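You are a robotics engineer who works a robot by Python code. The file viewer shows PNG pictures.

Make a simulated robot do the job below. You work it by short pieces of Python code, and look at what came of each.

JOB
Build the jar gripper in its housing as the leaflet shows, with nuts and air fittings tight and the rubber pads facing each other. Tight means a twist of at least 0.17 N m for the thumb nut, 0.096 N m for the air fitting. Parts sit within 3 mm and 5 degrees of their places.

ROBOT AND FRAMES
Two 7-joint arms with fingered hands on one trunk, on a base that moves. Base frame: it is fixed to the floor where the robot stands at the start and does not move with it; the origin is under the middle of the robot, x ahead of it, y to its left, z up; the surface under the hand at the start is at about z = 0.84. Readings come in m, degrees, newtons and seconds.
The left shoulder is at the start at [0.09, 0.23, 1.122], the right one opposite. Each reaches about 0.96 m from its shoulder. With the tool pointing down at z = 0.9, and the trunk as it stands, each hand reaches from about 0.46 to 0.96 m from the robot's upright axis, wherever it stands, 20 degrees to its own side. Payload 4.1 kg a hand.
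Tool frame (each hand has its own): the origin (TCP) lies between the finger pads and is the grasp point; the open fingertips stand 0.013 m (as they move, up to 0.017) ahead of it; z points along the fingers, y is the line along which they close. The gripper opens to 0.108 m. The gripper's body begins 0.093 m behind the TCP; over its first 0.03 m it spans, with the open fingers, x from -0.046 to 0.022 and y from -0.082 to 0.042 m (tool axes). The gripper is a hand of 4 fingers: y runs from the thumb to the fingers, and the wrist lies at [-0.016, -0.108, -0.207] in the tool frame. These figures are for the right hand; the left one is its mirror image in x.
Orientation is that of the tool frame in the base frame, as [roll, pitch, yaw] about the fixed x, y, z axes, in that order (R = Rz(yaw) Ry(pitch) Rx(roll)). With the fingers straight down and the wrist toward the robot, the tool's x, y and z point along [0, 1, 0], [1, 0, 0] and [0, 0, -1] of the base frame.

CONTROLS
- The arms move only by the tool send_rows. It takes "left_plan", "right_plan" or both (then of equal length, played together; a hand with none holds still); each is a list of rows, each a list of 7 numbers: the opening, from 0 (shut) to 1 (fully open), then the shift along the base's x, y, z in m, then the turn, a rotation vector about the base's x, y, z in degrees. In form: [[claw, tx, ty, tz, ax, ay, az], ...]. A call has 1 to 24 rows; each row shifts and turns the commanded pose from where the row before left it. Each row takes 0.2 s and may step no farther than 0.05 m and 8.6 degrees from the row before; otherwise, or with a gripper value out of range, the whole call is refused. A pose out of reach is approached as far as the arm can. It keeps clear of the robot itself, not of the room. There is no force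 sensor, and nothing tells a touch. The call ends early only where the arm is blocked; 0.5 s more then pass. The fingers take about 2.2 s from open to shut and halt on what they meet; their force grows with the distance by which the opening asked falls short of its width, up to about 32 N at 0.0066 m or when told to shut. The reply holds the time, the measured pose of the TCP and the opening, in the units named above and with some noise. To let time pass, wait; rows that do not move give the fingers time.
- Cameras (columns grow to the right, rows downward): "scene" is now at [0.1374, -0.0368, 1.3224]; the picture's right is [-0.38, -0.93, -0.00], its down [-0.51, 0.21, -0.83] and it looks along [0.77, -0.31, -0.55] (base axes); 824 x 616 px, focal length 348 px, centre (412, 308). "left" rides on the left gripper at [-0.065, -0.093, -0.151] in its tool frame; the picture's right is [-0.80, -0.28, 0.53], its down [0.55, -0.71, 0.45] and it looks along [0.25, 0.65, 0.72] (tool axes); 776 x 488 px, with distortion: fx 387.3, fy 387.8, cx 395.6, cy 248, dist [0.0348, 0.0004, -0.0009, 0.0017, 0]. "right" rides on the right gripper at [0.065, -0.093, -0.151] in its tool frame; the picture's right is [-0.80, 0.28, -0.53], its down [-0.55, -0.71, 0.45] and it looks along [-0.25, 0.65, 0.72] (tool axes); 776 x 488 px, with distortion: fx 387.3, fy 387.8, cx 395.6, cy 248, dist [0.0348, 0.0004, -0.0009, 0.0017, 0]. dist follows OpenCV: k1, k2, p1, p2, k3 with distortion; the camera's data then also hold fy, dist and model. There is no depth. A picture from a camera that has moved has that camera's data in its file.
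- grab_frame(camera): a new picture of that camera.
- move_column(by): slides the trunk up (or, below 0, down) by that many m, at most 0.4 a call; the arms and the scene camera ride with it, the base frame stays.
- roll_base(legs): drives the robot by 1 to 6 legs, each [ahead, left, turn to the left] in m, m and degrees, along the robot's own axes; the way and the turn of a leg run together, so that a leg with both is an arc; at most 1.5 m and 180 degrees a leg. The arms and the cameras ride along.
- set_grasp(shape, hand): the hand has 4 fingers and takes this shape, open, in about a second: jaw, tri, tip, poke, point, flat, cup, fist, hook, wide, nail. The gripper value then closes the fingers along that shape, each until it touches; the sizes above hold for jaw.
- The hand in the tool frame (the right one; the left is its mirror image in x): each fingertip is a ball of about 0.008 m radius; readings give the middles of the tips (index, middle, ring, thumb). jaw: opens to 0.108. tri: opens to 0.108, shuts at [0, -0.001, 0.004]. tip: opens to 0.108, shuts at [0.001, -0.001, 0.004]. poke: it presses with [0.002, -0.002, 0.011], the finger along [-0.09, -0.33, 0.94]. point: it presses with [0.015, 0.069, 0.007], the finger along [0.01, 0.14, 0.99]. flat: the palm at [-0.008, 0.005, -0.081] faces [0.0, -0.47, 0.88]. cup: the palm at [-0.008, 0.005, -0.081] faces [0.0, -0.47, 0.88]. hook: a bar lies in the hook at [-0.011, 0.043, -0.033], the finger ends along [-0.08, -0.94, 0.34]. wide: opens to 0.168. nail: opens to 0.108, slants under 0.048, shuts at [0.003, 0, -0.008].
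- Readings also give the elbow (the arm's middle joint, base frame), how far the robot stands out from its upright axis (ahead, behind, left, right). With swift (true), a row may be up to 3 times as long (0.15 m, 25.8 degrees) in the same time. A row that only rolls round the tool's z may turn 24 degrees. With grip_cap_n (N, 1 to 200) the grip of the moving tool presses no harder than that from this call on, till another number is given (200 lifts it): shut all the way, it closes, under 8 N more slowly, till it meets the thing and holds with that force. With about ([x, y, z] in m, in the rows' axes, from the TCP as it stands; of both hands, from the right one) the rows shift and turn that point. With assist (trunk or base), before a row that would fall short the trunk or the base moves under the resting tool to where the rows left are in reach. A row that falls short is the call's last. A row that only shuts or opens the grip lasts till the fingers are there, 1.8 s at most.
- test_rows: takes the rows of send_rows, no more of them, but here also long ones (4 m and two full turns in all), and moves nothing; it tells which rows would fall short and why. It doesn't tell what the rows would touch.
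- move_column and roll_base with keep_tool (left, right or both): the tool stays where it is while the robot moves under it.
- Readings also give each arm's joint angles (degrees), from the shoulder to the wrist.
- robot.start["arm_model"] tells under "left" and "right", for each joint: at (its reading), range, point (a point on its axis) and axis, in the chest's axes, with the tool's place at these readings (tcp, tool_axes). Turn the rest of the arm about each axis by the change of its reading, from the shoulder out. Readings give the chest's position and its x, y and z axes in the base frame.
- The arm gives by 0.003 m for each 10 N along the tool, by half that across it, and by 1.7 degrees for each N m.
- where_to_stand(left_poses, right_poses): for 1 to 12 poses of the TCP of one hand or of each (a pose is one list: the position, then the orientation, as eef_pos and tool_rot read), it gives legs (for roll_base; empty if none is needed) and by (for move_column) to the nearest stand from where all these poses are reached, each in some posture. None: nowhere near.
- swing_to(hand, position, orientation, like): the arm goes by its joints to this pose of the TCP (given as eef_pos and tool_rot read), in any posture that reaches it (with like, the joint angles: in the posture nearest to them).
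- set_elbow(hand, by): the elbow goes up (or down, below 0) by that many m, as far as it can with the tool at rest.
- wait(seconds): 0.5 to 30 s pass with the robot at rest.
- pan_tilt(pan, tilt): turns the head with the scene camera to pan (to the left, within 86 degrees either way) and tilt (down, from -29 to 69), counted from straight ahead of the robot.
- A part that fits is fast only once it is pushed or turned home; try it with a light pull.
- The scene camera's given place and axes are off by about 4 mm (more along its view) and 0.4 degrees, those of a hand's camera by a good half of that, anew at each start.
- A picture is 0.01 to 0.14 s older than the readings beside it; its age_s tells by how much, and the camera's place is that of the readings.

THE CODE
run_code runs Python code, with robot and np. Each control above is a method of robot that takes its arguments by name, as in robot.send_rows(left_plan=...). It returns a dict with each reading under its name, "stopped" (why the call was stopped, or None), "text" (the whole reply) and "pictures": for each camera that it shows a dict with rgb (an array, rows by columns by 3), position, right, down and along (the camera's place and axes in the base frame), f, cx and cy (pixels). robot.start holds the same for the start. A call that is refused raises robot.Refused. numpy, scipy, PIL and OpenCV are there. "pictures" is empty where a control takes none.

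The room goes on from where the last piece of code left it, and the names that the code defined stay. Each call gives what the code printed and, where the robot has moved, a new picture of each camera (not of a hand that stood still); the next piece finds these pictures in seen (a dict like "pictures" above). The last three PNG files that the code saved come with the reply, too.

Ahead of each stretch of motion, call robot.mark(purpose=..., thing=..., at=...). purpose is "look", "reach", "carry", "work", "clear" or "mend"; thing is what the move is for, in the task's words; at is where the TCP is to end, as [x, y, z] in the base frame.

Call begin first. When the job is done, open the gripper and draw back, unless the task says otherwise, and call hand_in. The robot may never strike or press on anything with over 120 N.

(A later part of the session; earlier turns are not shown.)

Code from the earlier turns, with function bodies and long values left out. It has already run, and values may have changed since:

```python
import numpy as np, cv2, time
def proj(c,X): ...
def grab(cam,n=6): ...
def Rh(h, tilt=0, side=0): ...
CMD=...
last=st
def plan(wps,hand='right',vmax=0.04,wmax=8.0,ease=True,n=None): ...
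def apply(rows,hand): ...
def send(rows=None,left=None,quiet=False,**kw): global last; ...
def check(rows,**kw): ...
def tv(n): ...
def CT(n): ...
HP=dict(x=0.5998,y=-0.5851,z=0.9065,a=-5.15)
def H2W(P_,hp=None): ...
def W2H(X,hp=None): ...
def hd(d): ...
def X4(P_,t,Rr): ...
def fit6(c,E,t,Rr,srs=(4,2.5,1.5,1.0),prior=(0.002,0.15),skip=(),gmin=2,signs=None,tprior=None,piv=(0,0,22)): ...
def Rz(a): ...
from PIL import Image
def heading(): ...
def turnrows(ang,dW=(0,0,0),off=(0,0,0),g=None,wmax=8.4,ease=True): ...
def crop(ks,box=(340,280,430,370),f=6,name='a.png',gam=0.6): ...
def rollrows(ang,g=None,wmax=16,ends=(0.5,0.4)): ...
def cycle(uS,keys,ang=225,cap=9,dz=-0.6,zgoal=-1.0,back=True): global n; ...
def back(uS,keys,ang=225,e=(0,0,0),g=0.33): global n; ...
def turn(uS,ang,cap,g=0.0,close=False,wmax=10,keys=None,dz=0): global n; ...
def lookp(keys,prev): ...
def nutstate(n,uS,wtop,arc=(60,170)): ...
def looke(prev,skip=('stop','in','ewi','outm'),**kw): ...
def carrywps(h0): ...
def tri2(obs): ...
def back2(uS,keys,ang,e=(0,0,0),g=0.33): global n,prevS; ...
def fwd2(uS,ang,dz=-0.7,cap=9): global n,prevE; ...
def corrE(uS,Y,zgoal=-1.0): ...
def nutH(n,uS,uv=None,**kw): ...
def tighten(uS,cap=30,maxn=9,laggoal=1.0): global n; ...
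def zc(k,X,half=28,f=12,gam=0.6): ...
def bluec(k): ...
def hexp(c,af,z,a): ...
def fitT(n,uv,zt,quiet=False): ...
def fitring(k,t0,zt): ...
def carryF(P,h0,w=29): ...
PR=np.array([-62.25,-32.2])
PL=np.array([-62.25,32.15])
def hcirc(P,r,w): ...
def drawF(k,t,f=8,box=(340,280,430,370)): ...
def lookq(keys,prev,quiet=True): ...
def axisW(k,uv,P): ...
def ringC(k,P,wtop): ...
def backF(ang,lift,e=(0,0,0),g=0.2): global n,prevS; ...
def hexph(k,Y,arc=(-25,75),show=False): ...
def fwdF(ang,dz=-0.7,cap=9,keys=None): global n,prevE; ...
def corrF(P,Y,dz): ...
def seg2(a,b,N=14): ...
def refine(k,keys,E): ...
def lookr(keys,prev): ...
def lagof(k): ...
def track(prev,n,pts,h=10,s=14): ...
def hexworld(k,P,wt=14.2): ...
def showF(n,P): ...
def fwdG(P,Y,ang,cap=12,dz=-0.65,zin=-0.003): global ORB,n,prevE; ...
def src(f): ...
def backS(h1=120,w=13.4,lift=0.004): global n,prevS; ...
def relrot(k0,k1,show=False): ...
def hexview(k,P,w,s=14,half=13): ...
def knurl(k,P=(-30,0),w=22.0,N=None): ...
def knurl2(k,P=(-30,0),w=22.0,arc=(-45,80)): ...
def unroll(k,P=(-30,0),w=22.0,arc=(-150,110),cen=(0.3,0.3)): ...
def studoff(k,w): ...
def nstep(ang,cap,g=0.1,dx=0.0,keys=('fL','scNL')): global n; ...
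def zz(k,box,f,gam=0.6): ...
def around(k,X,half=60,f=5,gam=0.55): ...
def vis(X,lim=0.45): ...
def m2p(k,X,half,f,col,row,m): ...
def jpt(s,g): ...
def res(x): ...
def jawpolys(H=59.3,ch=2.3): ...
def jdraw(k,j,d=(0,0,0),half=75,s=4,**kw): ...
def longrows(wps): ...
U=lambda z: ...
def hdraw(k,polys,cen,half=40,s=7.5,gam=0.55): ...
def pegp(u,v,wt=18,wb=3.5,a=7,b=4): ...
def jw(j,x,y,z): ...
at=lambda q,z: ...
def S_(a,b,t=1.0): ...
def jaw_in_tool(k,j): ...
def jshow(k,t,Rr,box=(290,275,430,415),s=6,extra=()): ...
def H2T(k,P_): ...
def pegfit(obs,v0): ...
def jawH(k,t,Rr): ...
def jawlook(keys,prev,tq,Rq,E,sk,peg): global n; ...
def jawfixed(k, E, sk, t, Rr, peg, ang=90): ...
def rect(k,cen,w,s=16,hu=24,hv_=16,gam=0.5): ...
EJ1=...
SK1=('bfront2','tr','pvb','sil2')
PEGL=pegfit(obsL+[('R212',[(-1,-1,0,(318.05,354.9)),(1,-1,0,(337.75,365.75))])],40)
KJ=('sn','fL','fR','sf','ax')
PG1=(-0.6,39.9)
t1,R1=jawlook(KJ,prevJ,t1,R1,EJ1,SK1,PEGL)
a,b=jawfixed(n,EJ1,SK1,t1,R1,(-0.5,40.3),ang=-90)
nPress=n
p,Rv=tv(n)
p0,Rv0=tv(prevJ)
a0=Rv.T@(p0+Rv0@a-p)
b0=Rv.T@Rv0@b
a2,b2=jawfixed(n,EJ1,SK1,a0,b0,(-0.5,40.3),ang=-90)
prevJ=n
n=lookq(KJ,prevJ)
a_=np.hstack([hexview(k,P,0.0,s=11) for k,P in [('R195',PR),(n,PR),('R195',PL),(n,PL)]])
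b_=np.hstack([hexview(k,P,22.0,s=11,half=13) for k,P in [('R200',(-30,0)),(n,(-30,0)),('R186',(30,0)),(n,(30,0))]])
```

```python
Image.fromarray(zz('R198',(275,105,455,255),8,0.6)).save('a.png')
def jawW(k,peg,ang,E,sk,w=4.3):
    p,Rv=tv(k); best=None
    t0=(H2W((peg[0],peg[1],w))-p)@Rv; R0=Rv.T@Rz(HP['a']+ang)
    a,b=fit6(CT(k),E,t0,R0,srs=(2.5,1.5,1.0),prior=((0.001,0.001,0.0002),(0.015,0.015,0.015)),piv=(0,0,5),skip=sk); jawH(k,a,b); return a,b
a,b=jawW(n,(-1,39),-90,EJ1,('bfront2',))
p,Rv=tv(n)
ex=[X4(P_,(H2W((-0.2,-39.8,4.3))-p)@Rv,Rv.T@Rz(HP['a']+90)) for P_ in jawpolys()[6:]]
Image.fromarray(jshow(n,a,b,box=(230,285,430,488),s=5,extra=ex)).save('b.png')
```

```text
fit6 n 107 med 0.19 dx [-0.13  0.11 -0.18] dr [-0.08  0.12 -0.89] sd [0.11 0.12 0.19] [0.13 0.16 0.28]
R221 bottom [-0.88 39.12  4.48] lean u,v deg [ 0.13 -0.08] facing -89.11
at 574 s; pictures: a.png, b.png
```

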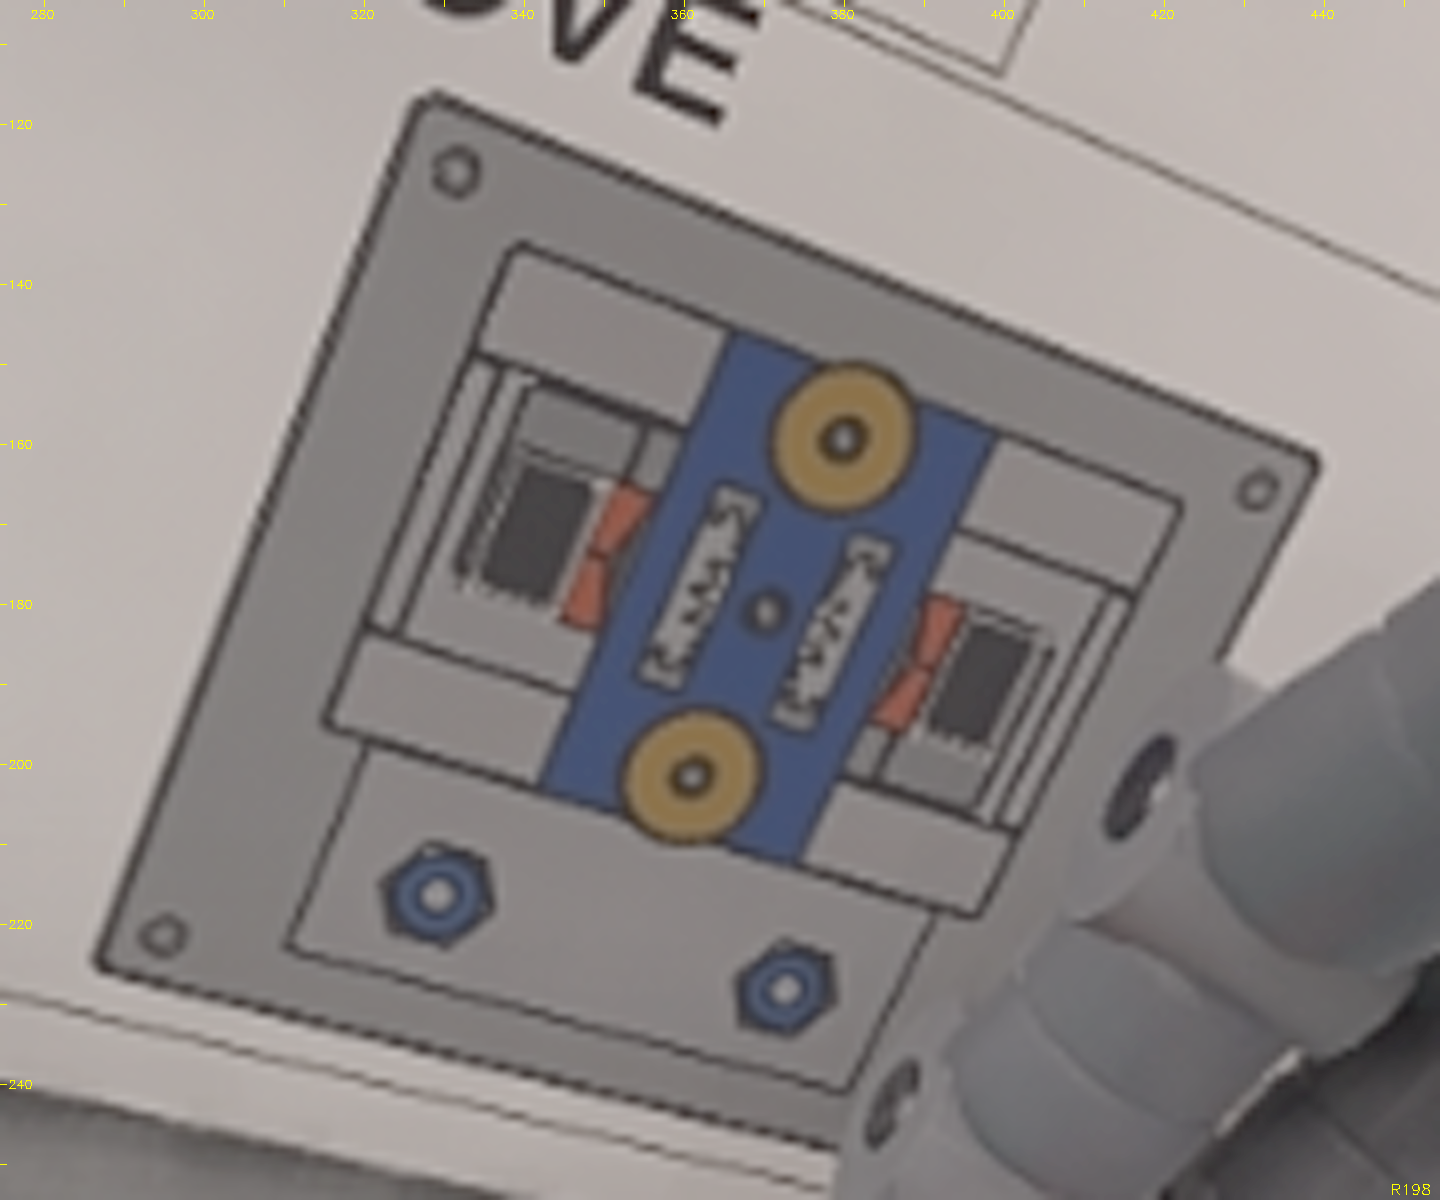

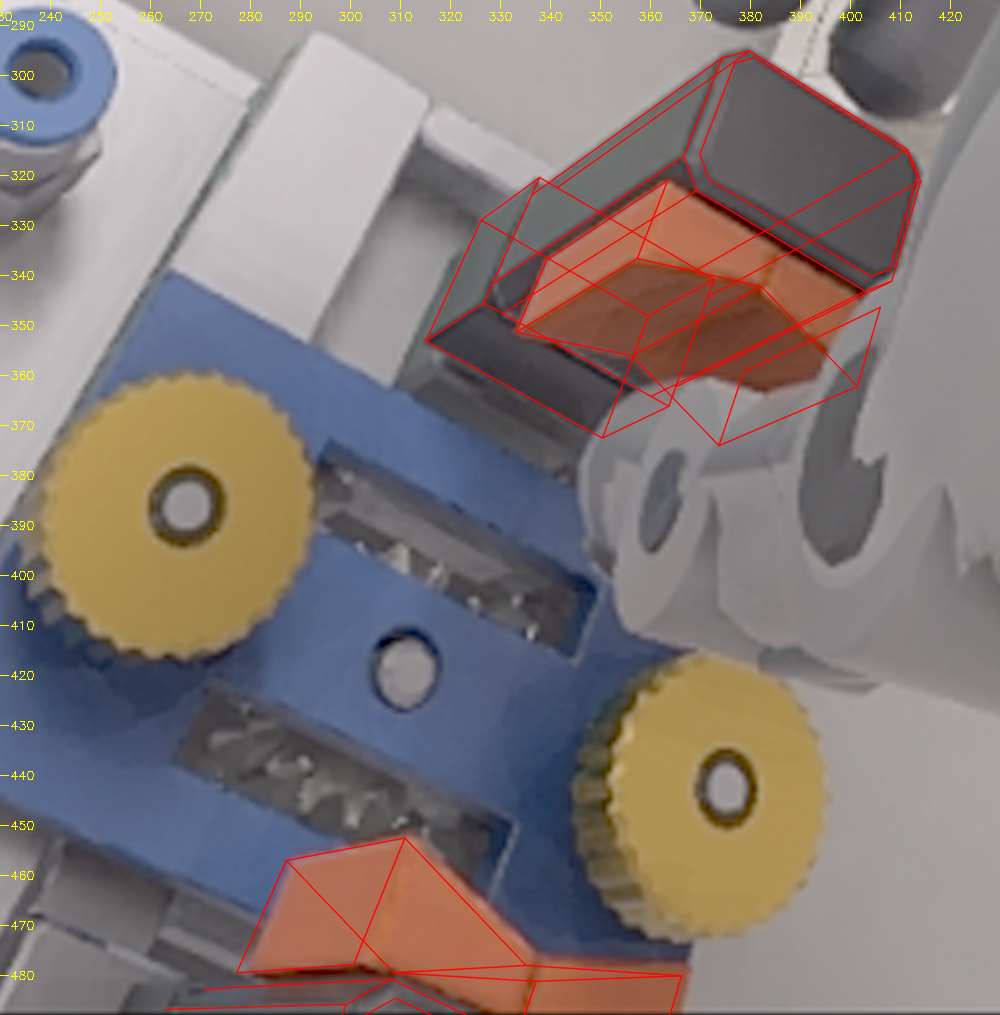

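```python
p=tv(n)[0]; CMD['right']['p']=p
T=H2W((-70,20,150))
robot.mark(purpose='clear',thing='jaw',at=[float(x) for x in T])
sv=dict(CMD['right']); r1=plan([(p+U(0.032),None,0.38)],vmax=0.012,ease=False); apply(r1,'right'); r2=plan([(p+U(0.055)+hd((-15,-3,0)),None,0.6),(T,Rh(75),1.0)],vmax=0.025); CMD['right']=sv
rows=r1+r2+[[1.0,0,0,0,0,0,0]]; assert check(rows)
send(rows,grip_cap_n=200)
sc=grab('scene',6); q=proj(sc,H2W((-15,0,5))[None])[0].astype(int)
o=cv2.resize(sc['rgb'][q[1]-60:q[1]+60,q[0]-70:q[0]+70],None,fx=7,fy=7,interpolation=cv2.INTER_CUBIC); Image.fromarray((255*(o/255.)**0.75).astype(np.uint8)).save('a.png')
print(last['right_grip_width'],last['left_grip_width'])
```

```text
t 576.0 stop None pos [ 0.5324 -0.5608  1.0579] err mm [ 0.5 -1.9  1.4] rot err [-0.   0.2 -0.2] w 0.097 q [100.0, 97.5, -91.6, 77.3, 142.6, -88.4, -72.8] elb [0.184, -0.5859, 1.2453]
0.097 0.1077
at 576 s; pictures: scene, right, a.png
```

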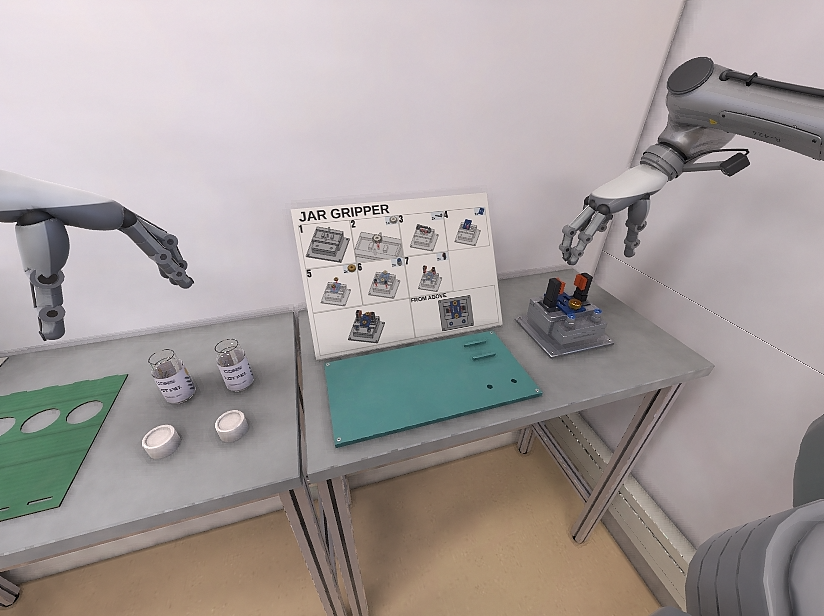

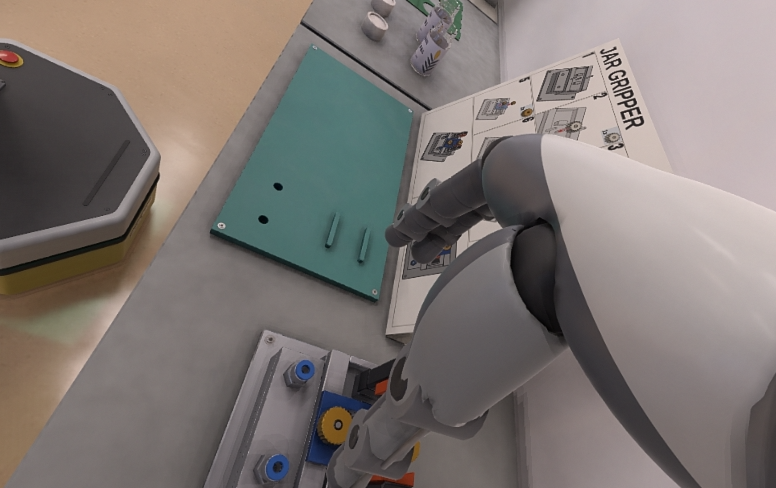

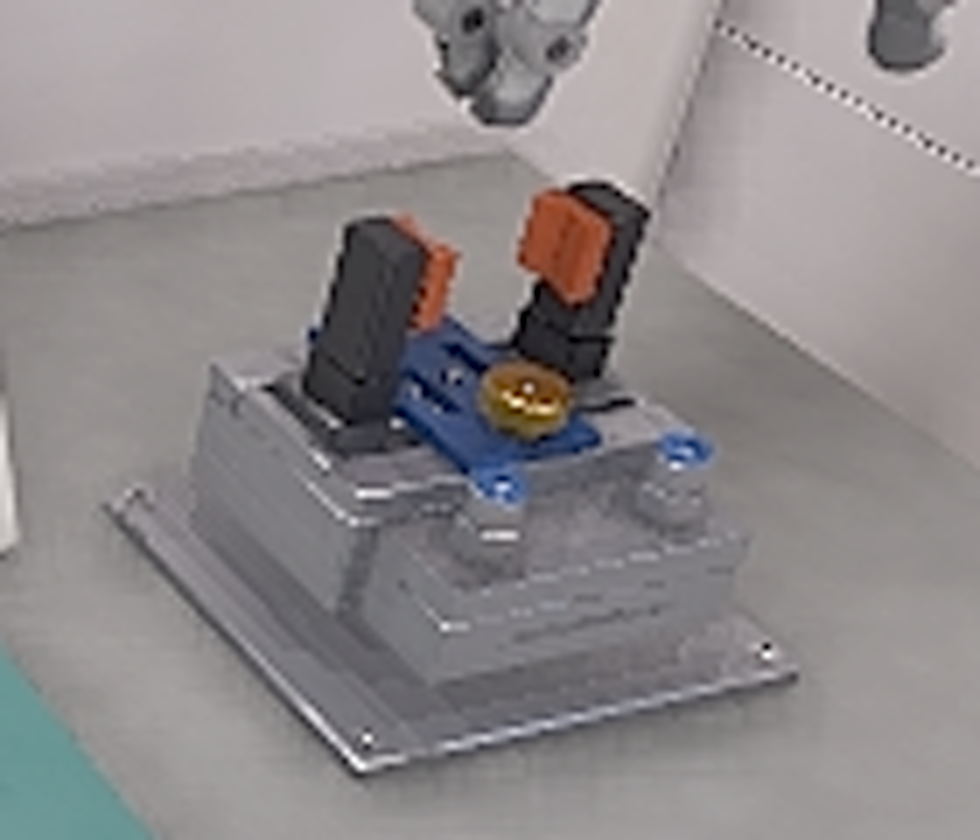

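Request:
hand_in()

```text
Handed in.
```

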